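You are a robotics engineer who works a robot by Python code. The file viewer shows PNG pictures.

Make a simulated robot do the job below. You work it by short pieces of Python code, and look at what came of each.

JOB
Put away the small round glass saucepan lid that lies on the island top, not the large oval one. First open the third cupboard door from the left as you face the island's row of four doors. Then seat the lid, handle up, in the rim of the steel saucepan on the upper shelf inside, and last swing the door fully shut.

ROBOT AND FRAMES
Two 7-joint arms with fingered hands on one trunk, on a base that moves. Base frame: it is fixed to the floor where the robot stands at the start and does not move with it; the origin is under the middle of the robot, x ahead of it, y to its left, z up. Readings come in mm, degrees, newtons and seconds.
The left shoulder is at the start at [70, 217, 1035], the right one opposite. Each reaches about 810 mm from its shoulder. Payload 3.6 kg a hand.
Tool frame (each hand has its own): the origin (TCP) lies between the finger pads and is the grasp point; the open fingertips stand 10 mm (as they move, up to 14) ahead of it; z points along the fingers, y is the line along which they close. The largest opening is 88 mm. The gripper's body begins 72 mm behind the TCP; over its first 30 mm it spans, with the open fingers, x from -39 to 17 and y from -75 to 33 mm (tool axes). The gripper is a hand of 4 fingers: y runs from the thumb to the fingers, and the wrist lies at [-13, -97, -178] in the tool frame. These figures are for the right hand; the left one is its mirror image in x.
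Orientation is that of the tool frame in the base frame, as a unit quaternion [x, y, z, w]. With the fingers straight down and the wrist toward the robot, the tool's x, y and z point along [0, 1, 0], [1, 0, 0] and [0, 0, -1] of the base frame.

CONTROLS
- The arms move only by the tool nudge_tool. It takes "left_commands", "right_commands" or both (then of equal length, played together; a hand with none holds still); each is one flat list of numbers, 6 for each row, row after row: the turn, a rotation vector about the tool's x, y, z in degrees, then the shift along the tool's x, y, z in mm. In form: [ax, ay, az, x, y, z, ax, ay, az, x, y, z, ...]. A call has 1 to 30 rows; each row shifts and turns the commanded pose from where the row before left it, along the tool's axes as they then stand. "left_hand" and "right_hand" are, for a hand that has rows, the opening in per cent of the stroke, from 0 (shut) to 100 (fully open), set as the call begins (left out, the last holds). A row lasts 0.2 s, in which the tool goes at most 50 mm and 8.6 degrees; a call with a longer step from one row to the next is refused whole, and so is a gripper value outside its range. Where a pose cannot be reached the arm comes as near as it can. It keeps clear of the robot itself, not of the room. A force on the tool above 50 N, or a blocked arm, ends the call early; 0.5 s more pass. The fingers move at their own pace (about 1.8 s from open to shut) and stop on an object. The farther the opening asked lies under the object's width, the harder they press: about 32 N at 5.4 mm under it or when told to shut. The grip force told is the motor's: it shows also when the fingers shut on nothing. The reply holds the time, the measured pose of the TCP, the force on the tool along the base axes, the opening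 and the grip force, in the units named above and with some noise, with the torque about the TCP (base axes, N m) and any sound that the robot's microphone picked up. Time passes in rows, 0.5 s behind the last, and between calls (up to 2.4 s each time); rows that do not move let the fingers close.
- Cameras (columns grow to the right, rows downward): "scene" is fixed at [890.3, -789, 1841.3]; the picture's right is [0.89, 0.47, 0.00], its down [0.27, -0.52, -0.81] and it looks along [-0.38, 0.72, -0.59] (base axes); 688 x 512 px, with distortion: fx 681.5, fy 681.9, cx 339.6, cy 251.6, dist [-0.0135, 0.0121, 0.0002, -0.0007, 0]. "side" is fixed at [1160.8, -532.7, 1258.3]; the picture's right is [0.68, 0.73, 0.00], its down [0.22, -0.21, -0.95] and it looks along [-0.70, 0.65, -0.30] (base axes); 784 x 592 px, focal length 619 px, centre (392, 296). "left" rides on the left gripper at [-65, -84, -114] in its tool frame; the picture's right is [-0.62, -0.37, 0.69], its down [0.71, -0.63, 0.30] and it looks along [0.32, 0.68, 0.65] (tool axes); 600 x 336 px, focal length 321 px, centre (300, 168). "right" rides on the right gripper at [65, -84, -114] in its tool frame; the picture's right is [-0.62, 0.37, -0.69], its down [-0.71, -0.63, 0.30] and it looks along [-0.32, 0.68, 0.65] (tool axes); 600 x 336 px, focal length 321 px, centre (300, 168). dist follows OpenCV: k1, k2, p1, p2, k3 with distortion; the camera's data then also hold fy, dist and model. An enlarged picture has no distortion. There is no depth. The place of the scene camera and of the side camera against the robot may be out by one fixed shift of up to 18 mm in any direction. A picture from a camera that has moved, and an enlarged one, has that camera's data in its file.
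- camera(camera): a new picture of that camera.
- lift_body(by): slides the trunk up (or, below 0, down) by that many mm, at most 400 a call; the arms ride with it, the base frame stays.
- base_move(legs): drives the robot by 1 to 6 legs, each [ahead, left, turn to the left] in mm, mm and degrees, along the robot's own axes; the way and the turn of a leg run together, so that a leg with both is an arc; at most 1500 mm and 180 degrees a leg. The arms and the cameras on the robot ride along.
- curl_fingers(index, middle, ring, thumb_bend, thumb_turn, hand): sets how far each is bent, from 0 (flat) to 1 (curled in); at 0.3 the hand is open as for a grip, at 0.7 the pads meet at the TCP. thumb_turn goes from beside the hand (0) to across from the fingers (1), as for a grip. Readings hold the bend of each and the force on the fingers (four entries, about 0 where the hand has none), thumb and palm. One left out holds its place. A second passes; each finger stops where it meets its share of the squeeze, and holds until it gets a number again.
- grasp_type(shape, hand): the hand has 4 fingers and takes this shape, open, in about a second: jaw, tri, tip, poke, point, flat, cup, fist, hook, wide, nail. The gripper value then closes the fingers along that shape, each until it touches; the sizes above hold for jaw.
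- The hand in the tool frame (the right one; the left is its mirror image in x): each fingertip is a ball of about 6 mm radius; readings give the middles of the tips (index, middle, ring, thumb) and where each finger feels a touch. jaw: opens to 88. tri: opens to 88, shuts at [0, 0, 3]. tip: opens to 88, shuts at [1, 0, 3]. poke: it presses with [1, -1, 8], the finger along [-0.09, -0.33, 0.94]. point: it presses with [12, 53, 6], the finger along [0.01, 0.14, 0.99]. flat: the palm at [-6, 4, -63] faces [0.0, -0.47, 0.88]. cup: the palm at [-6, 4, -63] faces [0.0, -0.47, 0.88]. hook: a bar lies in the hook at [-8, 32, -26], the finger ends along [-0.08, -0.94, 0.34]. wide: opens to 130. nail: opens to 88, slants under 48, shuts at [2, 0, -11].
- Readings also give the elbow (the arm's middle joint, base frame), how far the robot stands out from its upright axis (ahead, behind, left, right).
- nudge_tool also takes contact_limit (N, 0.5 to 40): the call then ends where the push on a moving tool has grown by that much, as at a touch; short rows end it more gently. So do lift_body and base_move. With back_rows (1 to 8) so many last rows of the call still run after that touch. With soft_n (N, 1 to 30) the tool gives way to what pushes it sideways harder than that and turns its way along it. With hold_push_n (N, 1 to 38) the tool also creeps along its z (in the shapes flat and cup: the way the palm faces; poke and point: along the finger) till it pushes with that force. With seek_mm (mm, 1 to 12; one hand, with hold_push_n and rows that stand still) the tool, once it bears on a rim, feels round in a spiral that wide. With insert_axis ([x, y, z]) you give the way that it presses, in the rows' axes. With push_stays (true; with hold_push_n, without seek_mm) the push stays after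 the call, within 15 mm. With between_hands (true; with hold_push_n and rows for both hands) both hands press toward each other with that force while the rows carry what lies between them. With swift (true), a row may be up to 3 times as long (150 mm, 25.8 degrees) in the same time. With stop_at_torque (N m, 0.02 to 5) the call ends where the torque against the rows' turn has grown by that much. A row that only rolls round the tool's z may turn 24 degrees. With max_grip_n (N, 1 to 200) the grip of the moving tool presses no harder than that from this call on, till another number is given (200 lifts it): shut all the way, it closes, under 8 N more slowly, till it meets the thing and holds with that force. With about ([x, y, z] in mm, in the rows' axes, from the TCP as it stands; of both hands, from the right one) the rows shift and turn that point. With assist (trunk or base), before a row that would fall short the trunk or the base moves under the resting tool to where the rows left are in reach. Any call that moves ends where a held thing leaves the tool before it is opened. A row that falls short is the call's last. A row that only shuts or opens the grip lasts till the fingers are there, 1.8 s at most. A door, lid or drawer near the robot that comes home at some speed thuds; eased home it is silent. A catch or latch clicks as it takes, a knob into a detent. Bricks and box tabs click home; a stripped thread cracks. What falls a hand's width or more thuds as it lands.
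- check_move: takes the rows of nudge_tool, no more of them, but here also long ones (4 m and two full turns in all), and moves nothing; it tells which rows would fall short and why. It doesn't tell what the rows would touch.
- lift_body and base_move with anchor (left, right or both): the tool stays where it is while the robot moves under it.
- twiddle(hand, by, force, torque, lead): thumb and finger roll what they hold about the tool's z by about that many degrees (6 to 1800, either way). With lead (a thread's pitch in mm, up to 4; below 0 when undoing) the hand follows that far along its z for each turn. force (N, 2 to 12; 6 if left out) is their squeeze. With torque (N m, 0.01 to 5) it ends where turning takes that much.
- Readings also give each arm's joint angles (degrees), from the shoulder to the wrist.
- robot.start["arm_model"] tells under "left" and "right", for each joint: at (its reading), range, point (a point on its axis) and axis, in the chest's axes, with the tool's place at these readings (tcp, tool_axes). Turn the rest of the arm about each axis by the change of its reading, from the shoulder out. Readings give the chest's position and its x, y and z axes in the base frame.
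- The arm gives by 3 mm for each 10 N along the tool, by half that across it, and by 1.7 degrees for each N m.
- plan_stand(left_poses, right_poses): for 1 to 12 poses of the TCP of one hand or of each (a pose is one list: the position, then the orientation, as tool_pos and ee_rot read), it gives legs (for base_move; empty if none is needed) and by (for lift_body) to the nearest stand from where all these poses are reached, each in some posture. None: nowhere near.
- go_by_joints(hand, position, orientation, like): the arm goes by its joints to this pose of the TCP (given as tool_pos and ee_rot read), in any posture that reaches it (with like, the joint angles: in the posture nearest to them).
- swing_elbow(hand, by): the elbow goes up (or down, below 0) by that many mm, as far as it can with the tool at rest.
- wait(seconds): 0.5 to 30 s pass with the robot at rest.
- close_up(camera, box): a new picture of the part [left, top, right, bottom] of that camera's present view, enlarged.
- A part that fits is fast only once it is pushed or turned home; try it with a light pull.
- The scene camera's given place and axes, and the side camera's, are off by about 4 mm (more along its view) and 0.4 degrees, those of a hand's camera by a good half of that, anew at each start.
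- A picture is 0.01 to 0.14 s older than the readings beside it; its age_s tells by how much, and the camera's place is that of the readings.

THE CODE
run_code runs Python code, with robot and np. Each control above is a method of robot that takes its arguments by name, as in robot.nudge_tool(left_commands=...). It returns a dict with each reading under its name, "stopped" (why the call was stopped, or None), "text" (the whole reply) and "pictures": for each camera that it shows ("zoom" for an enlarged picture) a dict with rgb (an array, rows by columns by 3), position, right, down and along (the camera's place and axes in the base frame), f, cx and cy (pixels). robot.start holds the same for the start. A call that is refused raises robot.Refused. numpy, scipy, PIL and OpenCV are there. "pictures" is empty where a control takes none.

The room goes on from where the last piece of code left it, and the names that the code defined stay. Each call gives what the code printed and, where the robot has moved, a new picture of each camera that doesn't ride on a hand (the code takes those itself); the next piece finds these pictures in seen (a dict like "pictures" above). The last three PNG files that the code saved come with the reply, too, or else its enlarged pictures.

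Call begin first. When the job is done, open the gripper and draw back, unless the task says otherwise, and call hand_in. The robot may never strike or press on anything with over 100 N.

Request:
begin()

```text
The code runs in /workdir/runs/start0.
clock: 0.0
left_tool_pos: [291.2, 373.9, 1307.6]
left_ee_rot: [0.706, 0.708, 0.001, 0.0]
left_wrist_force: [-0.5, 0.5, -0.7]
left_moment: [-0.02, 0.0, 0.0]
left_gripper_width: 87.3
left_grip_force: 0.0
left_shape: jaw
left_bend: [0.3, 0.3, 0.3, 0.3, 0.97]
left_finger forces: [0.0, 0.0, 0.0, 0.1, 0.1, 0.0]
left_fingertips: [[-5.0, 49.1, 2.2], [9.1, 50.6, 2.5], [23.1, 50.1, 0.3], [0.1, -50.3, 1.6]]
left_joint angles: [23.9, 129.6, 29.9, 80.3, 127.3, -106.2, 11.1]
left_elbow: [18.9, 423.1, 1216.4]
right_tool_pos: [533.2, 17.6, 1239.7]
right_ee_rot: [0.707, 0.707, 0.0, 0.0]
right_wrist_force: [0.2, 0.4, 0.1]
right_moment: [0.01, 0.01, 0.01]
right_gripper_width: 88.0
right_grip_force: 0.0
right_shape: jaw
right_bend: [0.3, 0.3, 0.3, 0.3, 0.97]
right_finger forces: [0.0, 0.0, 0.0, 0.0, 0.0, 0.1]
right_fingertips: [[5.7, 49.2, 1.7], [-8.9, 50.2, 2.7], [-22.4, 50.2, -0.8], [-0.6, -49.2, 1.6]]
right_joint angles: [132.5, 2.2, -81.8, 46.8, -91.7, 99.9, -135.2]
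right_elbow: [273.1, -196.6, 1223.1]
trunk travel left (down, up): [-525.0, 415.0]
robot x, y, heading: [-1.4, 1.8, -0.2]
stands out: [597.0, 318.0, 496.0, 372.0]
chest position: [0.5, -0.7, 1034.8]
chest axes: [[1.0, 0.0, -0.0001], [0.0, 1.0, 0.0], [0.0001, 0.0, 1.0]]
at 0 s; pictures: scene, side
```

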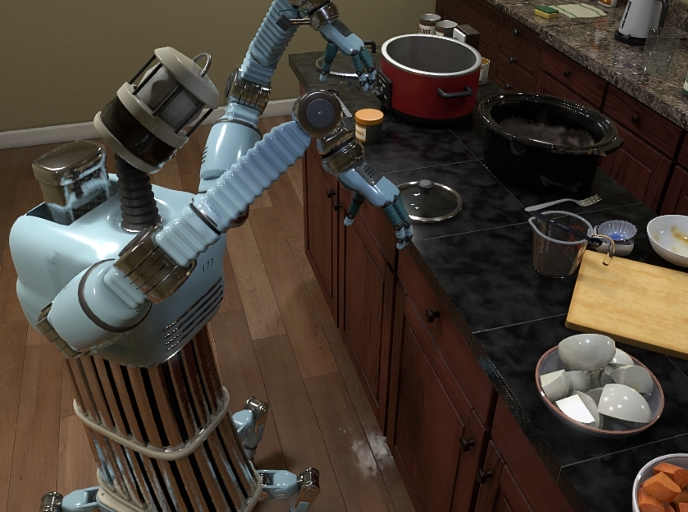

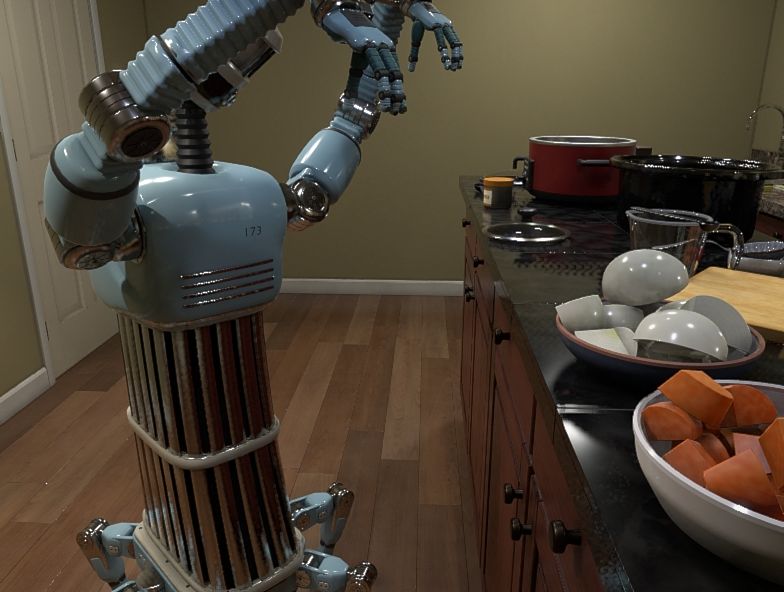

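```python
import json
from PIL import Image
s=robot.start
for k,v in s.items():
    if k not in('pictures','text'): print(k,v)
for k,p in s['pictures'].items():
    print(k,{a:b for a,b in p.items() if a!='rgb'})
def save(p,name,scale=1):
    im=Image.fromarray(p['rgb'])
    if scale!=1: im=im.resize((int(im.width*scale),int(im.height*scale)),Image.LANCZOS)
    im.save(name)
for c in('left','right'):
    r=robot.camera(camera=c)
    p=r['pictures'][c]
    print({a:b for a,b in p.items() if a!='rgb'})
    save(p,c+'.png',1.5)
```

```text
stopped None
clock 0.0
left_tool_pos [291.2, 373.9, 1307.6]
left_ee_rot [0.706, 0.708, 0.001, 0.0]
left_wrist_force [-0.5, 0.5, -0.7]
left_moment [-0.02, 0.0, 0.0]
left_gripper_width 87.3
left_grip_force 0.0
left_shape jaw
left_bend [0.3, 0.3, 0.3, 0.3, 0.97]
left_finger forces [0.0, 0.0, 0.0, 0.1, 0.1, 0.0]
left_fingertips [[-5.0, 49.1, 2.2], [9.1, 50.6, 2.5], [23.1, 50.1, 0.3], [0.1, -50.3, 1.6]]
left_joint angles [23.9, 129.6, 29.9, 80.3, 127.3, -106.2, 11.1]
left_elbow [18.9, 423.1, 1216.4]
right_tool_pos [533.2, 17.6, 1239.7]
right_ee_rot [0.707, 0.707, 0.0, 0.0]
right_wrist_force [0.2, 0.4, 0.1]
right_moment [0.01, 0.01, 0.01]
right_gripper_width 88.0
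right_grip_force 0.0
right_shape jaw
right_bend [0.3, 0.3, 0.3, 0.3, 0.97]
right_finger forces [0.0, 0.0, 0.0, 0.0, 0.0, 0.1]
right_fingertips [[5.7, 49.2, 1.7], [-8.9, 50.2, 2.7], [-22.4, 50.2, -0.8], [-0.6, -49.2, 1.6]]
right_joint angles [132.5, 2.2, -81.8, 46.8, -91.7, 99.9, -135.2]
right_elbow [273.1, -196.6, 1223.1]
trunk travel left (down, up) [-525.0, 415.0]
robot x, y, heading [-1.4, 1.8, -0.2]
stands out [597.0, 318.0, 496.0, 372.0]
chest position [0.5, -0.7, 1034.8]
chest axes [[1.0, 0.0, -0.0001], [0.0, 1.0, 0.0], [0.0001, 0.0, 1.0]]
arm_model {'left': {'at': [23.94, 129.62, 29.9, 80.29, 127.25, -106.19, 11.06], 'range': [[-66.0, 170.0], [-23.0, 147.0], [-147.0, 147.0], [2.0, 144.0], [-164.0, 164.0], [-115.0, 115.0], [-172.0, 172.0]], 'point': [[69.9, 149.2, 0.0], [69.9, 217.2, 0.0], [48.4, 281.2, 48.5], [16.8, 421.4, 182.1], [66.5, 426.2, 277.1], [194.6, 385.9, 450.7], [227.8, 386.0, 406.8]], 'axis': [[0.0, -1.0, 0.0], [0.914, 0.0, 0.4058], [0.2587, -0.7703, -0.5828], [0.7266, 0.5528, -0.408], [-0.5837, 0.1834, -0.791], [-0.1514, -0.9817, -0.1159], [-0.6034, -0.0011, 0.7974]], 'slides': [False, False, False, False, False, False, False], 'tcp': [291.9, 373.5, 273.0], 'tool_axes': [[-0.0017, 1.0, 0.0002], [1.0, 0.0017, 0.002], [0.002, 0.0002, -1.0]]}, 'right': {'at': [132.47, 2.21, -81.77, 46.8, -91.75, 99.91, -135.15], 'range': [[-66.0, 170.0], [-23.0, 147.0], [-147.0, 147.0], [2.0, 144.0], [-164.0, 164.0], [-115.0, 115.0], [-172.0, 172.0]], 'point': [[69.9, -149.2, 0.0], [69.9, -217.2, 0.0], [131.2, -220.4, 56.1], [272.2, -199.0, 190.9], [336.2, -147.9, 260.2], [436.0, 4.6, 382.6], [469.1, 4.6, 338.7]], 'axis': [[0.0, -1.0, 0.0], [0.6753, 0.0, -0.7375], [0.737, -0.0385, 0.6748], [-0.6724, -0.1431, 0.7262], [0.4545, 0.6945, 0.5577], [-0.5634, 0.7091, -0.4239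], [0.6014, 0.0001, -0.799]], 'slides': [False, False, False, False, False, False, False], 'tcp': [532.8, 17.2, 204.7], 'tool_axes': [[0.0001, 1.0, 0.0002], [1.0, -0.0001, -0.0006], [-0.0006, 0.0002, -1.0]]}}
scene {'position': array([ 890.3, -789. , 1841.3]), 'right': array([0.8852, 0.4651, 0.    ]), 'down': array([ 0.2726, -0.5188, -0.8102]), 'along': array([-0.3769,  0.7172, -0.5861]), 'f': 681.5, 'cx': 339.6, 'cy': 251.6, 'fy': 681.9, 'dist': array([-0.0135,  0.0121,  0.0002, -0.0007,  0.    ]), 'model': 'radial', 'age_s': 0.079}
right {'position': array([ 450.8,   82.3, 1354.4]), 'right': array([ 0.3676, -0.6202,  0.6929]), 'down': array([-0.6295, -0.7144, -0.3055]), 'along': array([ 0.6845, -0.3239, -0.653 ]), 'f': 321.1, 'cx': 300.0, 'cy': 168.0, 'age_s': 0.034}
left {'position': array([ 207.7,  308.7, 1420.2]), 'right': array([-0.3661, -0.6211, -0.6929]), 'down': array([-0.6307,  0.7132, -0.3059]), 'along': array([ 0.6842,  0.325 , -0.6529]), 'f': 321.1, 'cx': 300.0, 'cy': 168.0, 'age_s': 0.034}
side {'position': array([1160.8, -532.7, 1258.3]), 'right': array([0.6789, 0.7342, 0.    ]), 'down': array([ 0.2237, -0.2068, -0.9525]), 'along': array([-0.6993,  0.6466, -0.3047]), 'f': 619.3, 'cx': 392.0, 'cy': 296.0, 'age_s': 0.11}
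{'position': array([ 207.7,  308.7, 1420.2]), 'right': array([-0.3661, -0.6211, -0.6929]), 'down': array([-0.6307,  0.7132, -0.3059]), 'along': array([ 0.6842,  0.325 , -0.6529]), 'f': 321.1, 'cx': 300.0, 'cy': 168.0, 'age_s': 0.034}
{'position': array([ 450.8,   82.3, 1354.4]), 'right': array([ 0.3676, -0.6202,  0.6929]), 'down': array([-0.6295, -0.7144, -0.3055]), 'along': array([ 0.6845, -0.3239, -0.653 ]), 'f': 321.1, 'cx': 300.0, 'cy': 168.0, 'age_s': 0.034}
at 0 s; pictures: left.png, right.png
```

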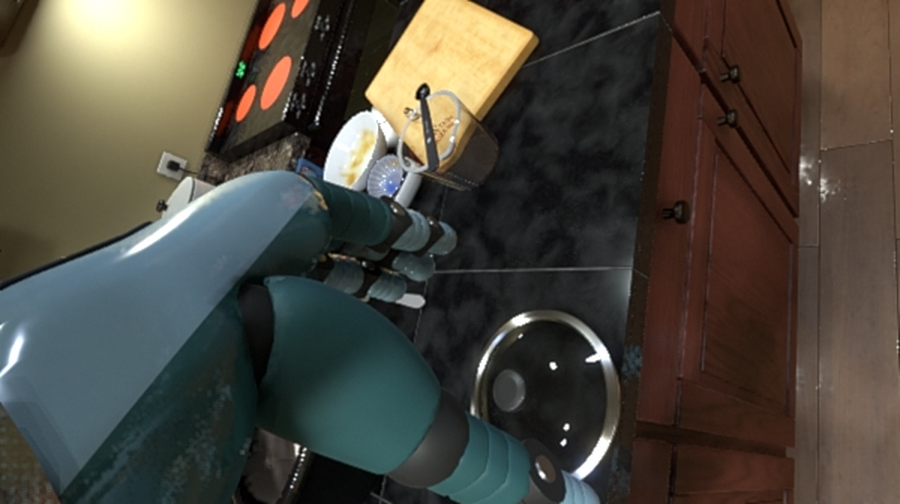

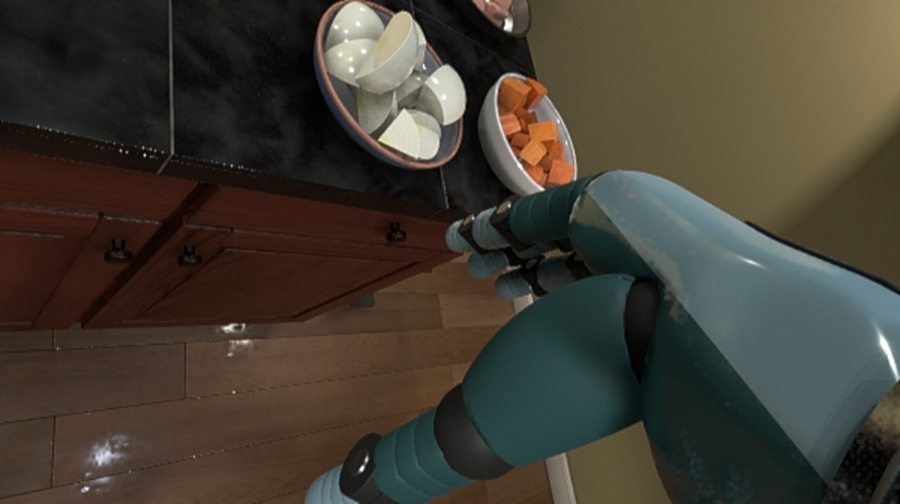

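```python
import cv2
from scipy.spatial.transform import Rotation as Rot
np.set_printoptions(precision=1,suppress=True,linewidth=160)
def ray(p,u,v):
    fx=p['f']; fy=p.get('fy',fx)
    x=(u-p['cx'])/fx; y=(v-p['cy'])/fy
    if 'dist' in p:
        K=np.array([[fx,0,p['cx']],[0,fy,p['cy']],[0,0,1]])
        x,y=cv2.undistortPoints(np.array([[[u,v]]],float),K,np.array(p['dist'],float))[0,0]
    d=np.array(p['along'])+x*np.array(p['right'])+y*np.array(p['down'])
    return np.array(p['position'],float),d/np.linalg.norm(d)
def proj(p,X):
    d=np.array(X,float)-p['position']
    x=d@p['right']/(d@p['along']); y=d@p['down']/(d@p['along'])
    if 'dist' in p:
        k1,k2,p1,p2,k3=p['dist']; r2=x*x+y*y; f=1+k1*r2+k2*r2*r2+k3*r2**3
        x,y=x*f+2*p1*x*y+p2*(r2+2*x*x), y*f+p1*(r2+2*y*y)+2*p2*x*y
    return np.array([p['cx']+p['f']*x,p['cy']+p.get('fy',p['f'])*y])
def tri(*obs):
    A=np.zeros((3,3));b=np.zeros(3);rs=[]
    for p,u,v in obs:
        o,d=ray(p,u,v); M=np.eye(3)-np.outer(d,d); A+=M; b+=M@o; rs.append((o,M))
    X=np.linalg.solve(A,b)
    return X,np.array([np.linalg.norm(M@(X-o)) for o,M in rs])
def onz(p,u,v,z):
    o,d=ray(p,u,v); return o+d*(z-o[2])/d[2]
def onplane(p,u,v,P,n):
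    o,d=ray(p,u,v); return o+d*((np.array(P)-o)@n)/(d@n)
def cam(c): return robot.camera(camera=c)['pictures'][c]
def zoom(c,box): return robot.close_up(camera=c,box=box)['pictures']['zoom']
P0={c:cam(c) for c in('scene','side','left','right')}
z1=zoom('scene',[280,100,560,512]); save(z1,'a.png')
z2=zoom('side',[420,140,660,592]); save(z2,'b.png')
z3=zoom('scene',[360,150,490,250]); save(z3,'c.png')
print(z1['rgb'].shape,z2['rgb'].shape,z3['rgb'].shape)
print({a:b for a,b in z1.items() if a!='rgb'})
```

```text
(510, 688, 3) (592, 784, 3) (510, 688, 3)
{'position': array([ 890.3, -789. , 1841.3]), 'right': array([0.9, 0.5, 0. ]), 'down': array([ 0.3, -0.5, -0.8]), 'along': array([-0.4,  0.7, -0.6]), 'f': 841.2, 'cx': 249.8, 'cy': 187.4, 'age_s': 0.079}
at 0 s; pictures: a.png, b.png, c.png
```

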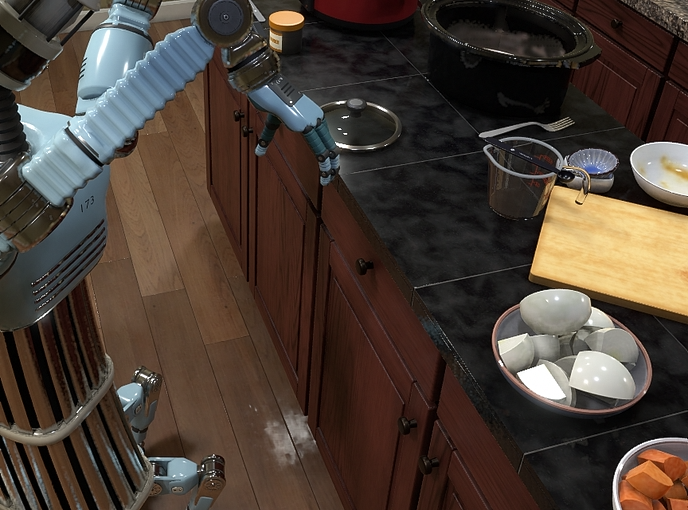

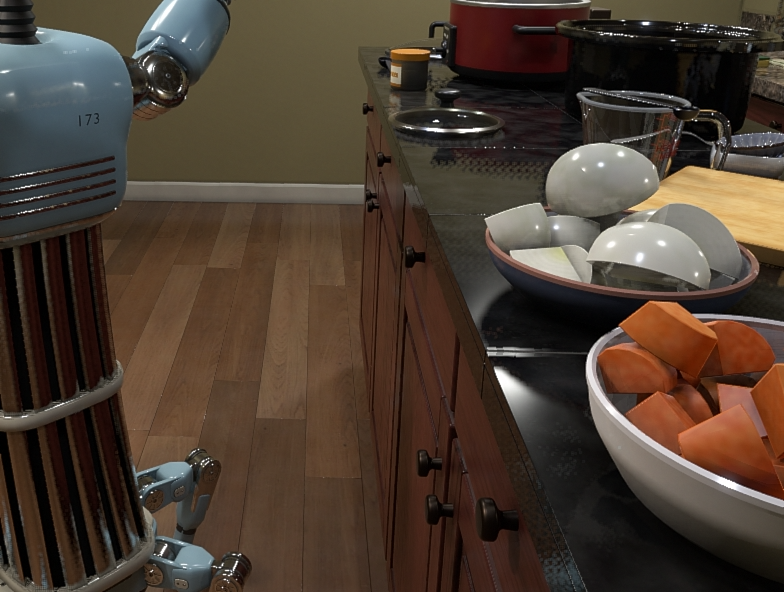

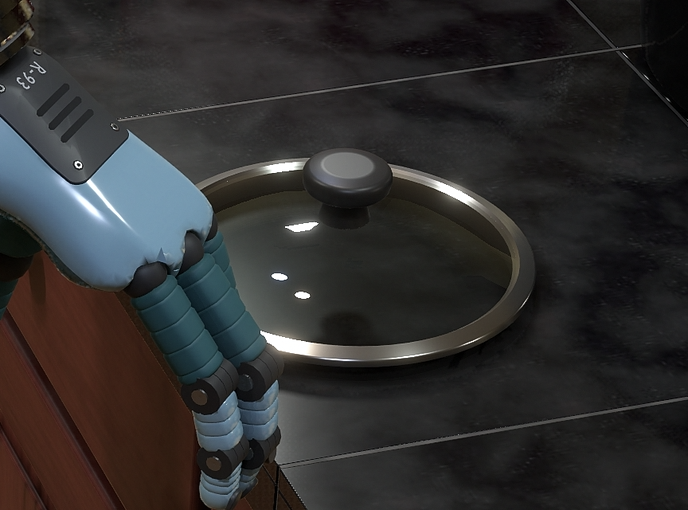

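```python
sc,sd,lf,rt=P0['scene'],P0['side'],P0['left'],P0['right']
print('k3',tri((z1,404,426),(z2,424,462),(lf,731/1.5,118/1.5),(rt,118/1.5,255/1.5)))
print('k3',tri((z1,404,426),(z2,424,462)))
print('k3',tri((lf,731/1.5,118/1.5),(rt,118/1.5,255/1.5)))
print('k4',tri((z1,426,466),(z2,433,509),(lf,734/1.5,73/1.5),(rt,189/1.5,259/1.5)))
print('d3',tri((z1,362,266),(z2,410,257),(lf,682/1.5,212/1.5)))
print('d4',tri((z2,487,519),(rt,396/1.5,236/1.5)))
print('lidknob',tri((z3,347,165),(z2,447,90),(lf,505/1.5,390/1.5)))
print('k1/2',tri((z1,237,115),(z2,368,195)),tri((z1,246,131),(z2,370,206)))
print('tile edge',tri((z1,414,288),(z2,487,350),(lf,660/1.5,13/1.5),(rt,174/1.5,155/1.5)))
print('tile edge2',tri((z3,278,465),(lf,634/1.5,267/1.5)))
print('corner',tri((sc,289,55),(sd,459,177)))
```

```text
k3 (array([696.3, 135.7, 692.6]), array([1.8, 1.3, 5.7, 5.9]))
k3 (array([697.9, 132.3, 695.9]), array([1.1, 1.1]))
k3 (array([694.3, 136.2, 696.1]), array([5.7, 5.7]))
k4 (array([752.5,  77.8, 691.9]), array([2.3, 1.3, 6.3, 6.6]))
d3 (array([541. , 292.8, 858.1]), array([4.1, 2.1, 6.2]))
d4 (array([905.8, -77.9, 858.3]), array([2.4, 2.4]))
lidknob (array([ 424. ,  522.9, 1041.8]), array([2.8, 1. , 3.3]))
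k1/2 (array([-27.8, 882.2, 696. ]), array([2., 2.])) (array([ 30.1, 822.7, 695.7]), array([2.6, 2.6]))
tile edge (array([715.9, 151.9, 915. ]), array([68.2, 71.6, 30.2,  8.3]))
tile edge2 (array([459.4, 363.5, 983.3]), array([4.7, 4.7]))
corner (array([-385.7, 1242.7,  978.6]), array([3.7, 3.7]))
at 0 s; pictures: none, as the robot has not moved
```

```python
d=np.array([-27.8-752.5,882.2-77.8]); d/=np.linalg.norm(d)
TH=np.degrees(np.arctan2(d[1],d[0]))-90; print(TH)
RI=Rot.from_euler('z',TH,degrees=True).as_matrix()   # island->base
def I(X): return RI.T@np.array(X,float)
def B(X): return RI@np.array(X,float)
print('wall left',I(onz(sd,48,386,0)),I(onz(sd,2,421,0)),I(onz(sd,110,345,0)))
print('far wall',I(onz(sd,300,294,0)),I(onz(sd,455,296,0)))
print('k3',I([696.3,135.7,692.6]),'k4',I([752.5,77.8,691.9]),'lid',I([424,523,1042]))
print('leg knee FR',tri((sc,311,478),(sd,362,572)))
print('leg knee FL',tri((sc,257,405),(sd,340,493)))
print('leg knee RR',tri((sc,52,503),(sd,93,533)))
print('scene cam',I(sc['position']),'side',I(sd['position']))
a=zoom('scene',[0,360,344,512]);save(a,'a.png')
b=zoom('side',[40,420,420,592]);save(b,'b.png')
c=zoom('scene',[280,10,500,150]);save(c,'c.png')
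```

```text
44.128717203308895
wall left [-1252.7  1298.8     0. ] [-1252.4   975.4     0. ] [-1209.9  1796.5     0. ]
far wall [-372.5 2747.3    0. ] [ 668.1 2759.6    0. ]
k3 [ 594.3 -387.4  692.6] k4 [ 594.3 -468.1  691.9] lid [ 668.5   80.2 1042. ]
leg knee FR (array([290.8, 182.7, 255.8]), array([1.7, 1.7]))
leg knee FL (array([  6.9, 344.5, 235.7]), array([2.8, 2.8]))
leg knee RR (array([-291.2, -197.8,  229.3]), array([7.1, 7.1]))
scene cam [   89.7 -1186.2  1841.3] side [  462.3 -1190.6  1258.3]
at 0 s; pictures: a.png, b.png, c.png
```

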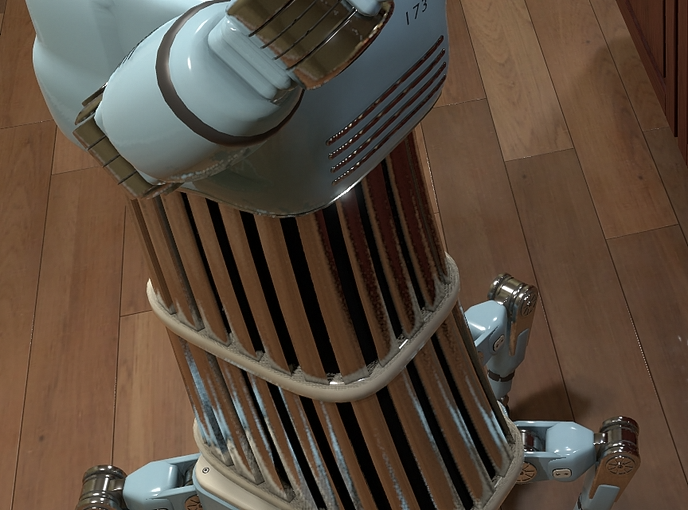

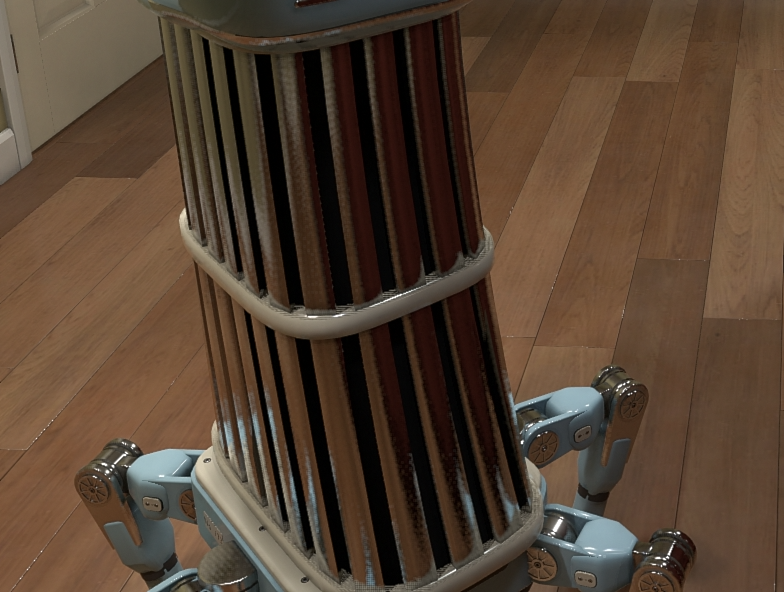

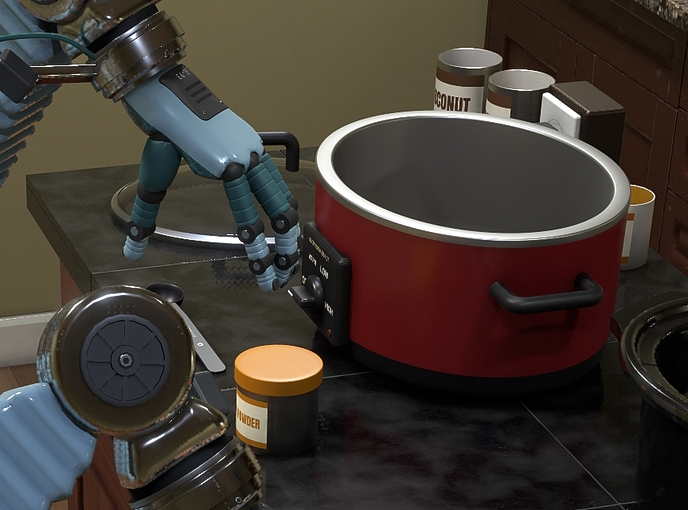

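```python
a=zoom('side',[480,470,610,570]);save(a,'a.png')
b=zoom('side',[465,180,595,280]);save(b,'b.png')
c=zoom('scene',[420,400,535,490]);save(c,'c.png')
za,zb,zc=a,b,c
print(a['f'],b['f'],c['f'])
S=dict(robot.start)
def upd(r):
    global S
    for k,v in r.items():
        if k not in('pictures',): S[k]=v
    return r
def pose(h):
    return np.array(S[h+'_tool_pos'],float),Rot.from_quat(S[h+'_ee_rot']).as_matrix()
def poseI(h):
    p,R=pose(h); return RI.T@p,RI.T@R
def baseI():
    x,y,hd=S['robot x, y, heading']; q=I([x,y,0]); return np.array([q[0],q[1],hd-TH])
def st(hs=('left','right')):
    print('t',S['clock'],'stopped',S.get('stopped'),'base',baseI(),'chest z',S['chest position'][2],'out',S['stands out'])
    for h in hs:
        p,R=poseI(h)
        print(' ',h,'p',p,'z',np.round(R[:,2],2).tolist(),'y',np.round(R[:,1],2).tolist(),'F',I(S[h+'_wrist_force']),'w',S[h+'_gripper_width'],'g',S[h+'_grip_force'],'elb',I(S[h+'_elbow']),'q',S[h+'_joint angles'])
def frame(z,y):
    z=np.array(z,float);z/=np.linalg.norm(z);y=np.array(y,float);y-=z*(y@z);y/=np.linalg.norm(y)
    return np.column_stack([np.cross(y,z),y,z])
def rows_path(p0,R0,wps,step=40,astep=7):
    rows=[];p,R=p0,R0
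    for p1,R1 in wps:
        p1=np.array(p1,float)
        rv=Rot.from_matrix(R.T@R1).as_rotvec()
        n=max(1,int(np.ceil(np.linalg.norm(p1-p)/step)),int(np.ceil(np.degrees(np.linalg.norm(rv))/astep)))
        dp=(p1-p)/n
        for i in range(n):
            rows.append(list(np.degrees(rv/n))+list(R.T@dp))
            R=R@Rot.from_rotvec(rv/n).as_matrix()
        p=p1
    return rows
def flat(rows): return [float(x) for r in rows for x in r]
def mv(h,p1=None,R1=None,step=40,astep=7,wps=None,grip=None,tail=0,**kw):
    p0,R0=poseI(h)
    if wps is None: wps=[(p0 if p1 is None else p1,R0 if R1 is None else R1)]
    rows=rows_path(p0,R0,wps,step,astep)+[[0]*6]*tail
    for i in range(0,len(rows),30):
        a={h+'_commands':flat(rows[i:i+30])}
        if grip is not None and i==0: a[h+'_hand']=grip
        r=upd(robot.nudge_tool(**a,**kw))
        if r['stopped']: print('STOP',r['stopped']); break
    return r
def chk(h,wps,step=40,astep=7):
    p0,R0=poseI(h)
    rows=rows_path(p0,R0,wps,step,astep)
    if len(rows)>30: rows=rows_path(p0,R0,wps,4000,720)
    r=robot.check_move(**{h+'_commands':flat(rows)}); print(r['text']); return r
def drive(X,Y,H=None,**kw):
    b=baseI(); d=Rot.from_euler('z',-b[2],degrees=True).as_matrix()@np.array([X-b[0],Y-b[1],0])
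    legs=[]
    if np.hypot(d[0],d[1])>2: legs.append([float(d[0]),float(d[1]),0])
    if H is not None and abs(H-b[2])>0.3: legs.append([0,0,float(H-b[2])])
    r=upd(robot.base_move(legs=legs,**kw)); return r
def camI(p):
    q=dict(p)
    for k in('position','right','down','along'): q[k]=RI.T@np.array(p[k],float)
    return q
def C(c): return camI(cam(c))
def Z(c,box): return camI(zoom(c,box))
# arm model
AM=robot.start['arm_model']
def fk(h,q):
    m=AM[h]; R=np.eye(3); t=np.zeros(3); pts=[];axs=[]
    for i in range(7):
        ax=np.array(m['axis'][i]);ax=ax/np.linalg.norm(ax); pt=np.array(m['point'][i])
        pts.append(R@pt+t); axs.append(R@ax)
        Ri=Rot.from_rotvec(ax*np.radians(q[i]-m['at'][i])).as_matrix()
        t=R@(pt-Ri@pt)+t; R=R@Ri
    return R@np.array(m['tcp'])+t, R@np.array(m['tool_axes']).T, np.array(pts), np.array(axs)
st()
```

```text
3666.0 3666.0 3839.3
t 0.0 stopped None base [  0.2   2.3 -44.3] chest z 1034.8 out [597.0, 318.0, 496.0, 372.0]
  left p [ 469.4   65.6 1307.6] z [0.0, 0.0, -1.0] y [0.72, -0.69, 0.0] F [-0.   0.7 -0.7] w 87.3 g 0.0 elb [ 308.2  290.5 1216.4] q [23.9, 129.6, 29.9, 80.3, 127.3, -106.2, 11.1]
  right p [ 395.  -358.6 1239.7] z [0.0, 0.0, -1.0] y [0.72, -0.7, 0.0] F [0.4 0.1 0.1] w 88.0 g 0.0 elb [  59.1 -331.3 1223.1] q [132.5, 2.2, -81.8, 46.8, -91.7, 99.9, -135.2]
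at 0 s; pictures: a.png, b.png, c.png
```

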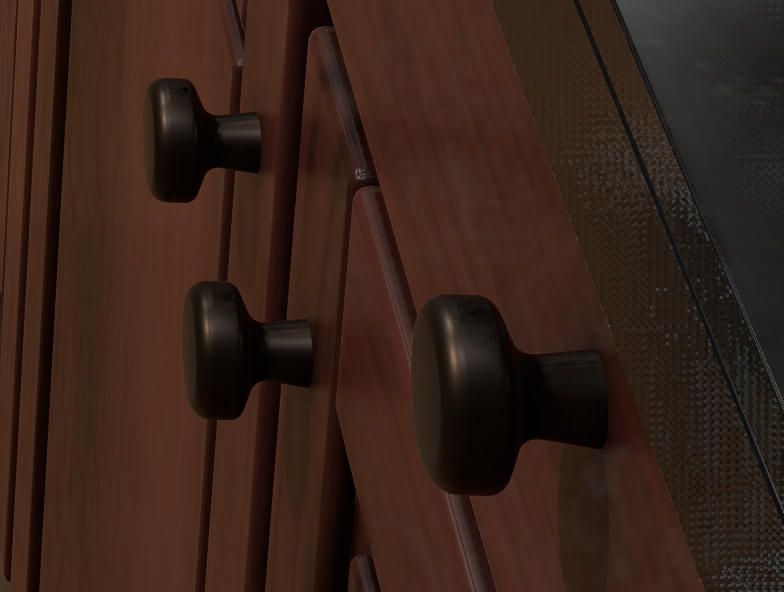

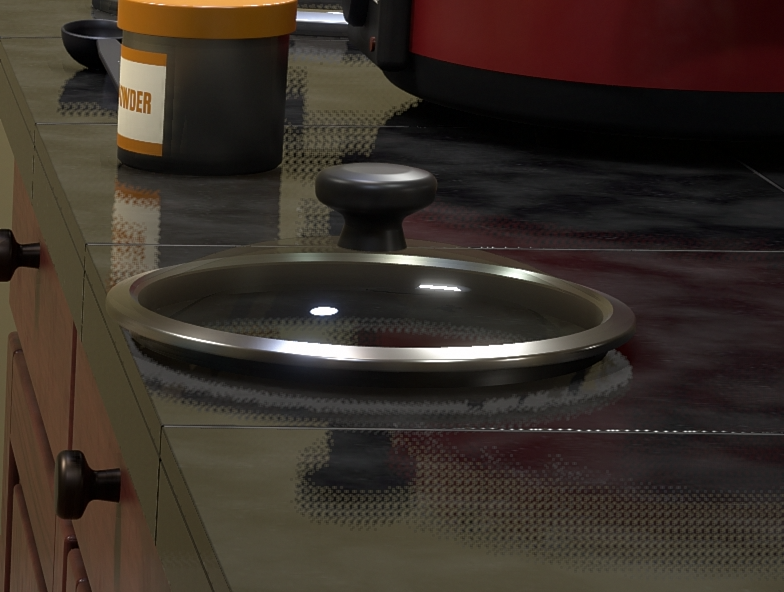

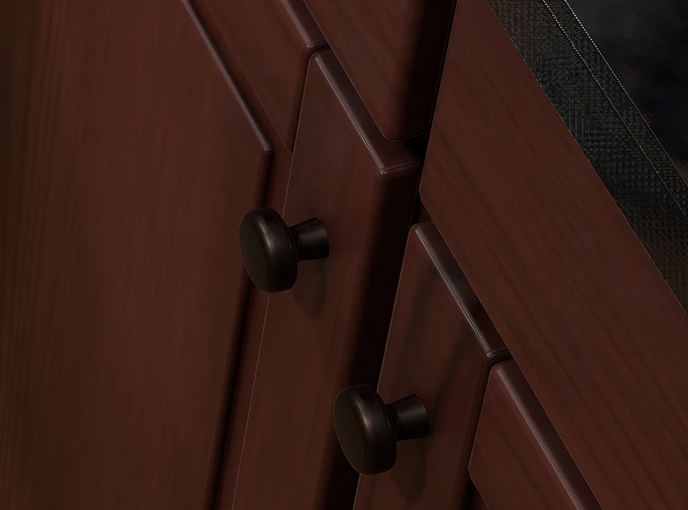

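```python
A,Bz,Cz=camI(za),camI(zb),camI(zc)
print('k3 face',tri((A,153,140),(Cz,256,253)))
print('k3 foot',tri((A,258,143),(Cz,320,238)))
print('k4 face',tri((A,192,350),(Cz,351,433)))
print('k4 foot',tri((A,308,353),(Cz,420,416)))
print('door3 corner', onplane(Cz,384,173,[619,0,0],np.array([1,0,0])), onplane(Cz,417,165,[0,-415,0],np.array([0,1,0])))
print('door4 corner', onplane(Cz,413,228,[619,0,0],np.array([1,0,0])))
dep=(np.array([594,-387,694])-A['position'])@A['along']; print('knob dia',124*dep/A['f'])
Z3=camI(z3)
k=tri((Bz,377,170),(Z3,347,165)); print('lid knob top',k)
dep=(k[0]-Bz['position'])@Bz['along']; print(dep/Bz['f'],'knob',122*dep/Bz['f'],'lid',528*dep/Bz['f'],'neck',58*dep/Bz['f'])
for uv in [(377,187),(372,215),(372,248),(107,303),(636,323)]:
    print(uv,onplane(Bz,*uv,k[0],np.array([0,1,0])))
print('counter', tri((Bz,162,426),(Z3,278,465)))
```

```text
k3 face (array([ 588. , -389. ,  693.7]), array([0.3, 0.3]))
k3 foot (array([ 613.9, -389.1,  693.5]), array([0.1, 0.1]))
k4 face (array([ 587.5, -469.1,  693.4]), array([0.2, 0.2]))
k4 foot (array([ 613.8, -469.9,  694.2]), array([0.1, 0.1]))
door3 corner [ 619.  -413.5  756.6] [ 630.8 -415.   758.5]
door4 corner [ 619.  -436.7  754.4]
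knob dia 31.43500307916843
lid knob top (array([ 670. ,   78. , 1043.5]), array([0.4, 0.4]))
0.3440232444517921 knob 41.970835823118634 lid 181.64427307054623 neck 19.95334817820394
(377, 187) [ 670.    78.  1037.4]
(372, 215) [ 668.9   78.  1027.7]
(372, 248) [ 669.7   78.  1016.2]
(107, 303) [579.4  78.  995.8]
(636, 323) [762.1  78.  990.8]
counter (array([586.1, -60. , 985.7]), array([0.7, 0.7]))
at 0 s; pictures: none, as the robot has not moved
```

```python
from scipy.optimize import least_squares
def ik(h,p,R,q0,w=0.02,qref=None):
    rg=np.array(AM[h]['range']); 
    if qref is None: qref=rg.mean(1)
    def f(q):
        P,Q,_,_=fk(h,q)
        return np.r_[P-p,200*Rot.from_matrix(R.T@Q).as_rotvec(),w*(q-qref)]
    s=least_squares(f,np.clip(q0,rg[:,0]+3.1,rg[:,1]-3.1),bounds=(rg[:,0]+3,rg[:,1]-3),max_nfev=60)
    e=np.linalg.norm(s.fun[:6]); m=np.min(np.minimum(s.x-rg[:,0],rg[:,1]-s.x))
    return s.x,e,m
def tochest(p,R,b,cz):
    Rb=Rot.from_euler('z',b[2],degrees=True).as_matrix()
    return Rb.T@(np.array(p,float)-[b[0],b[1],cz]),Rb.T@R
def fromchest(P,b,cz):
    Rb=Rot.from_euler('z',b[2],degrees=True).as_matrix()
    return np.array(P)@Rb.T+[b[0],b[1],cz]
def iks(h,p,R,b,cz,n=12,seed=0):
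    rg=np.array(AM[h]['range']); rs=np.random.RandomState(seed); out=[]
    pc,Rc=tochest(p,R,b,cz)
    for i in range(n):
        q,e,m=ik(h,pc,Rc,rs.uniform(rg[:,0],rg[:,1]))
        if e<2 and not any(np.abs(q-o[0]).max()<8 for o in out): out.append((q,m,fromchest(fk(h,q)[2][3],b,cz)))
    return sorted(out,key=lambda o:-o[1])
r=drive(-130,-330,0); print(r['text']); st()
```

```text
clock: 10.4
left_tool_pos: [90.3, 142.0, 1308.0]
left_ee_rot: [0.391, 0.92, 0.001, 0.001]
left_wrist_force: [-0.7, -0.2, 0.3]
left_moment: [0.02, -0.04, 0.01]
left_gripper_width: 87.7
left_grip_force: 0.1
left_shape: jaw
left_bend: [0.3, 0.3, 0.3, 0.3, 0.97]
left_finger forces: [0.0, 0.0, 0.0, 0.0, 0.0, 0.0]
left_fingertips: [[-5.0, 49.1, 2.2], [9.1, 50.6, 2.5], [23.1, 50.1, 0.3], [0.1, -50.3, 1.6]]
left_joint angles: [23.9, 129.6, 29.9, 80.3, 127.3, -106.2, 11.1]
left_elbow: [-136.8, -14.0, 1214.9]
right_tool_pos: [511.4, 53.7, 1239.1]
right_ee_rot: [0.391, 0.92, 0.0, 0.0]
right_wrist_force: [-0.1, -0.5, -0.1]
right_moment: [-0.01, 0.0, 0.02]
right_gripper_width: 88.0
right_grip_force: 0.1
right_shape: jaw
right_bend: [0.3, 0.3, 0.3, 0.3, 0.97]
right_finger forces: [0.0, 0.1, 0.0, 0.1, 0.1, 0.1]
right_fingertips: [[5.7, 49.2, 1.7], [-8.9, 50.2, 2.7], [-22.4, 50.2, -0.8], [-0.6, -49.2, 1.6]]
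right_joint angles: [132.5, 2.2, -81.8, 46.9, -91.8, 99.9, -135.1]
right_elbow: [472.7, -281.7, 1226.3]
trunk travel left (down, up): [-525.0, 415.0]
robot x, y, heading: [141.1, -330.8, 44.1]
stands out: [597.0, 316.0, 495.0, 373.0]
chest position: [139.8, -330.4, 1035.2]
chest axes: [[0.72, 0.694, -0.0003], [-0.694, 0.72, 0.0001], [0.0003, 0.0001, 1.0]]
t 10.4 stopped None base [-129.  -335.7   -0. ] chest z 1035.2 out [597.0, 316.0, 495.0, 373.0]
  left p [ 163.7   39.1 1308. ] z [0.0, -0.0, -1.0] y [1.0, -0.0, 0.0] F [-0.6  0.3  0.3] w 87.7 g 0.1 elb [-107.9   85.2 1214.9] q [23.9, 129.6, 29.9, 80.3, 127.3, -106.2, 11.1]
  right p [ 404.5 -317.5 1239.1] z [0.0, 0.0, -1.0] y [1.0, -0.0, 0.0] F [-0.4 -0.3 -0.1] w 88.0 g 0.1 elb [ 143.2 -531.3 1226.3] q [132.5, 2.2, -81.8, 46.9, -91.8, 99.9, -135.1]
at 10 s; pictures: scene, side
```

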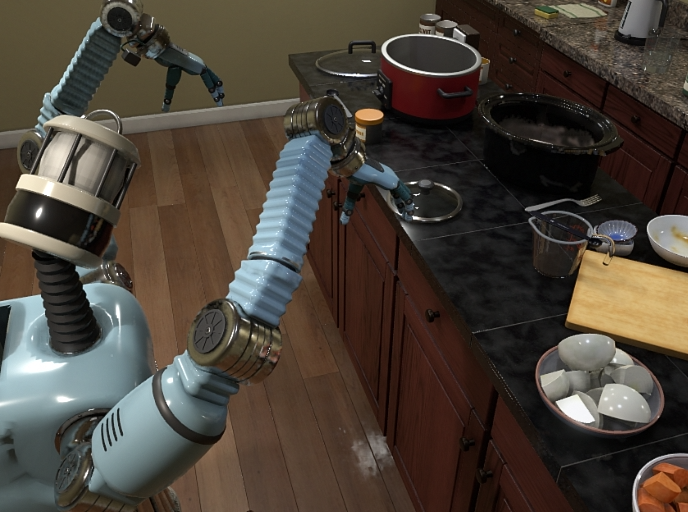

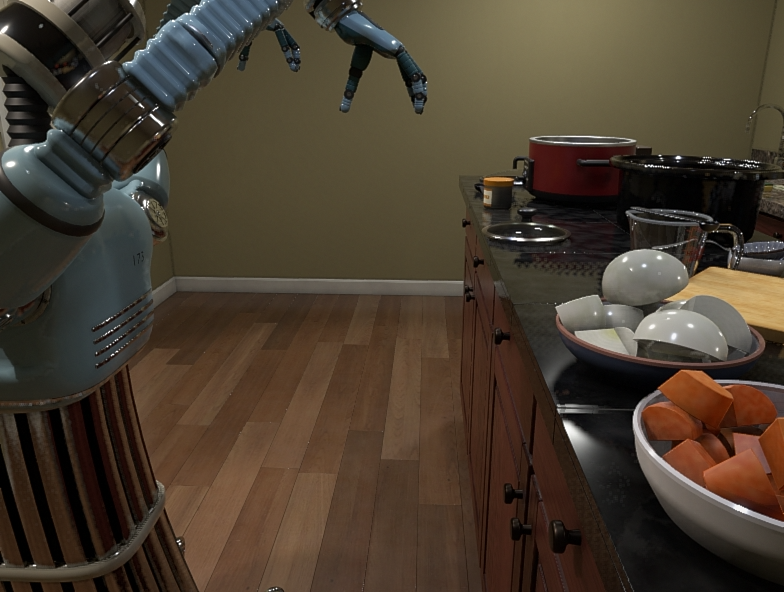

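```python
CAMT={}
for h in('left','right'):
    p0=np.array(robot.start[h+'_tool_pos']);R0=Rot.from_quat(robot.start[h+'_ee_rot']).as_matrix();c=robot.start['pictures'][h]
    M=R0.T@np.column_stack([c['right'],c['down'],c['along']]);U,_,Vt=np.linalg.svd(M)
    CAMT[h]=(R0.T@(c['position']-p0),U@Vt)
def campose(h,cp,tg,roll=0,aim=(300,168)):
    a=np.array(tg,float)-cp;a/=np.linalg.norm(a)
    r=np.cross(a,[0,0,1]);r/=np.linalg.norm(r);d=np.cross(a,r)
    Rc=np.column_stack([r,d,a])@Rot.from_euler('z',roll,degrees=True).as_matrix()
    v=np.array([(aim[0]-300)/321,(aim[1]-168)/321,1]);v/=np.linalg.norm(v)
    ax=np.cross(v,[0,0,1.]); 
    if np.linalg.norm(ax)>1e-6: Rc=Rc@Rot.from_rotvec(ax/np.linalg.norm(ax)*np.arccos(v[2])).as_matrix()
    R=Rc@CAMT[h][1].T
    return np.array(cp,float)-R@CAMT[h][0],R
def show(h,p,R,b=None,cz=None,n=10):
    b=baseI() if b is None else b; cz=S['chest position'][2] if cz is None else cz
    o=iks(h,p,R,b,cz,n)
    for q,m,e in o[:4]: print('   q',q,'margin %.0f'%m,'elb',e)
    if not o: print('   none')
    return o
b=baseI()
for name,R in [('y left',frame([1,0,0],[0,1,0])),('y up',frame([1,0,0],[0,0,1])),('y right',frame([1,0,0],[0,-1,0]))]:
    for bb in([-30,-400,0],[-100,-250,0]):
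        print(name,bb); show('left',[595,-389,694],R,bb,800)
        print(name,bb,'R'); show('right',[595,-389,694],R,bb,800)
```

```text
y left [-30, -400, 0]
   q [ 33.3 -12.  -42.9  79.9 -72.8 -85.5 158.3] margin 11 elb [ 204.3 -259.9  588.5]
y left [-30, -400, 0] R
   q [ 49.3  33.4 -59.8 105.8  -3.8 -25.9 -29.8] margin 38 elb [ 235.6 -748.6  651.2]
   q [  16.7   -9.9  -15.9  105.8 -149.9   40.2   61.3] margin 13 elb [ 144.9 -561.5  547.8]
y left [-100, -250, 0]
   none
y left [-100, -250, 0] R
   q [  37.1   35.6  -31.6   92.8 -105.    19.4   64.6] margin 51 elb [ 131.  -616.2  628.1]
   q [ 60.8  50.7 -67.2  92.8  -7.1  -1.4 -10.9] margin 51 elb [ 146.9 -664.6  714. ]
y up [-30, -400, 0]
   q [ 38.   18.2 -60.7  89.  -89.5 -60.3 108.8] margin 41 elb [ 218.3 -120.5  595.1]
   q [  9.4 -20.  -15.2  89.   10.   27.3 -33.5] margin 3 elb [ 109.8 -284.8  550.2]
y up [-30, -400, 0] R
   q [ 39.5  14.7 -62.3  86.  -89.4 -61.6 107.9] margin 38 elb [ 225.1 -662.6  596.7]
   q [ 11.  -20.  -18.3  86.   16.5  29.6 -40.2] margin 3 elb [ 116.3 -513.8  552.7]
y up [-100, -250, 0]
   none
y up [-100, -250, 0] R
   q [ 44.9  31.5 -59.6  80.9 -88.2 -54.9 128.2] margin 44 elb [ 156.4 -590.6  633.6]
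   q [ 21.5  -5.1  -5.7  80.9   9.7  24.9 -15.3] margin 18 elb [  98.2 -439.6  554.1]
y right [-30, -400, 0]
   q [ 49.   37.4 -59.2 107.5  -2.5 -23.9 -29.2] margin 37 elb [227.3 -34.2 657. ]
   q [  17.    -4.9  -15.4  107.5 -146.5   40.2   63.1] margin 18 elb [ 147.4 -214.2  544.8]
y right [-30, -400, 0] R
   q [ 103.2   -9.2 -127.1   75.2 -143.   106.    34.1] margin 9 elb [ 306.7 -549.7  844.3]
   q [ 35.7 -14.6 -44.7  75.2 -72.7 -87.3 160.2] margin 8 elb [ 210.2 -527.3  598.4]
   q [  78.8    1.   -97.4   75.1   -4.9 -112.  -169. ] margin 3 elb [ 311.6 -593.   742.4]
y right [-100, -250, 0]
   q [ 58.7   3.4 -61.8  70.1 -10.2 -20.7 -30.2] margin 26 elb [214.8 -42.  667.3]
   q [  37.5  -20.   -22.7   70.1 -161.    23.1   71.5] margin 3 elb [ 147.7 -138.1  613. ]
y right [-100, -250, 0] R
   q [ 33.5  -3.6 -26.4  81.1 -68.  -68.  155.6] margin 16 elb [ 143.8 -436.7  584.3]
   q [ 100.2   15.8 -124.7   81.1 -161.    94.3   29.4] margin 3 elb [ 241.8 -519.4  832. ]
   q [  79.1   23.1  -95.3   81.1   -7.4  -96.2 -169. ] margin 3 elb [ 231.  -549.2  746.9]
at 10 s; pictures: none, as the robot has not moved
```

```python
b=baseI()
for roll in(0,30,60,90,-30,180):
    p,R=campose('left',np.array([200,-20,1130.]),[614,-250,700],roll,aim=(400,100))
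    print(roll,p,'z',R[:,2].round(2).tolist(),'y',R[:,1].round(2).tolist()); show('left',p,R)
RK=frame([1,0,0],[0,1,0])
show('right',[400,-470,930],RK)
```

```text
0 [273.4 -18.7 993.9] z [-0.01, -0.54, -0.84] y [0.99, 0.1, -0.08]
   q [  56.7  117.7  -44.1  126.1  -53.7   51.7 -151.5] margin 18 elb [-139.9  136.4 1113.4]
   q [  -6.6   62.    43.7  126.1  -87.8   90.5 -137.5] margin 18 elb [-50.8 135.7 921.2]
   q [  11.5   49.2   34.4  126.1   82.4 -104.8   41.9] margin 10 elb [ -1.6 102.2 875. ]
   q [ 158.   -20.   125.5  126.1 -101.6  -77.1  -67.6] margin 3 elb [  57.3 -191.  1277.9]
30 [ 300.5   -6.2 1013.3] z [0.03, -0.23, -0.97] y [0.96, -0.25, 0.08]
   q [ 20.2  59.6  23.8 119.5  84.5 -99.   15.2] margin 16 elb [ 11.  126.5 922.4]
   q [   4.8   71.7   31.8  119.5  -86.6   87.2 -164.6] margin 7 elb [-28.1 149.5 965.2]
   q [  76.1  101.   -52.   119.6  -69.7   66.5 -169. ] margin 3 elb [ -84.2  157.9 1060. ]
   q [ 20.3 144.  -23.7 119.5  -9.8  38.1 149.9] margin 3 elb [-109.4   53.9 1248.3]
60 [ 324.6  -10.7 1039. ] z [0.18, 0.07, -0.98] y [0.79, -0.6, 0.11]
   q [ 46.2  92.9 -16.5 116.5 104.5 -71.4 -11.4] margin 27 elb [ -43.8  158.7 1059.6]
   q [ 32.9  72.3   7.  116.5  89.9 -89.3  -9.1] margin 26 elb [  9.4 146.6 983.1]
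   q [ 17.5 144.  -15.2 116.5 -14.7  38.2 130.2] margin 3 elb [ -98.    50.6 1253.3]
   q [ 166.9  -20.   135.4  116.5 -107.7  -67.8 -110.1] margin 3 elb [  21.6 -194.  1291.1]
90 [ 339.4  -31.1 1064.1] z [0.42, 0.28, -0.86] y [0.52, -0.85, -0.02]
   q [ 52.2  71.5 -10.6 117.7  87.9 -89.  -31.9] margin 26 elb [  32.2  142.6 1001. ]
   q [ 64.8  80.5 -27.2 117.7 -85.8  80.8 147.9] margin 24 elb [   5.6  152.6 1033.6]
   q [ 17.4 144.   -7.8 117.7 -20.8  36.9 111.9] margin 3 elb [ -97.5   47.6 1255.7]
-30 [250.7 -44.9 986.1] z [0.09, -0.78, -0.62] y [0.87, 0.36, -0.34]
   q [  61.2  125.4  -51.8  134.9  -49.1   45.8 -126.1] margin 9 elb [-174.5  120.8 1119.3]
   q [ -14.5   53.8   50.8  134.9  -87.7   91.  -107.5] margin 9 elb [-77.4 118.6 889.8]
   q [   4.8   41.    41.   134.9   82.5 -107.    71.8] margin 8 elb [-20.5  77.9 841.3]
   q [ 162.6  -20.   127.4  134.9 -102.   -75.4  -43.6] margin 3 elb [  37.9 -191.5 1286.1]
180 [ 305.9 -120.9 1079.8] z [0.98, 0.0, -0.17] y [-0.14, -0.57, -0.81]
   q [  47.    80.7   -7.2  140.    90.5  -76.3 -101.8] margin 4 elb [  -3.6  154.3 1023.3]
   q [ 56.1  85.8 -17.3 140.  -86.8  71.6  78.1] margin 4 elb [ -19.3  157.2 1042.2]
   q [  26.8   96.9   10.1  140.    99.   -62.1 -103. ] margin 4 elb [ -50.7  156.  1082.7]
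   q [ 31.7 144.   -3.9 140.  -31.3  26.4  44.1] margin 3 elb [-151.5   46.  1240.3]
   q [  -2.6   21.    -3.1  132.8 -126.8   39.1   68.3] margin 11 elb [ -42.1 -651.   774.8]
   q [ 19.8  68.7 -35.2 132.8 -10.5 -15.5 -14.1] margin 11 elb [   2.5 -805.   933.5]
at 10 s; pictures: none, as the robot has not moved
```

```python
def gj(h,p,R,like=None):
    a=dict(hand=h,position=[float(x) for x in B(p)],orientation=[float(x) for x in Rot.from_matrix(RI@R).as_quat()])
    if like is not None: a['like']=[float(x) for x in like]
    return upd(robot.go_by_joints(**a))
p,R=campose('left',np.array([200,-20,1130.]),[614,-250,700],60,aim=(400,100))
try:
    r=gj('left',p,R,[33,72,7,116,90,-89,-9]); 
except robot.Refused as e: print(e)
try:
    r=gj('right',[430,-440,940],RK,[10,25,-10,125,-120,35,68])
except robot.Refused as e: print(e)
st()
L=C('left');Rr=C('right');save(L,'a.png',1.5);save(Rr,'b.png',1.5)
```

```text
t 16.0 stopped None base [-129.  -335.7    0.1] chest z 1038.4 out [570.0, 316.0, 560.0, 528.0]
  left p [ 324.6  -12.  1038.4] z [0.19, 0.07, -0.98] y [0.79, -0.6, 0.11] F [ 0.2 -0.6  0.8] w 87.7 g 0.1 elb [ -28.1  158.6 1035.5] q [14.2, 85.7, 18.4, 117.4, 98.9, -76.9, -9.7]
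  right p [ 429.1 -440.8  938.5] z [1.0, 0.0, 0.0] y [-0.0, 1.0, 0.0] F [-0.7 -0.3 -0.5] w 87.9 g 0.1 elb [  68.6 -794.6 1010. ] q [77.9, 67.9, -93.6, 126.7, -33.5, -24.6, 22.6]
at 16 s; pictures: scene, side, a.png, b.png
```

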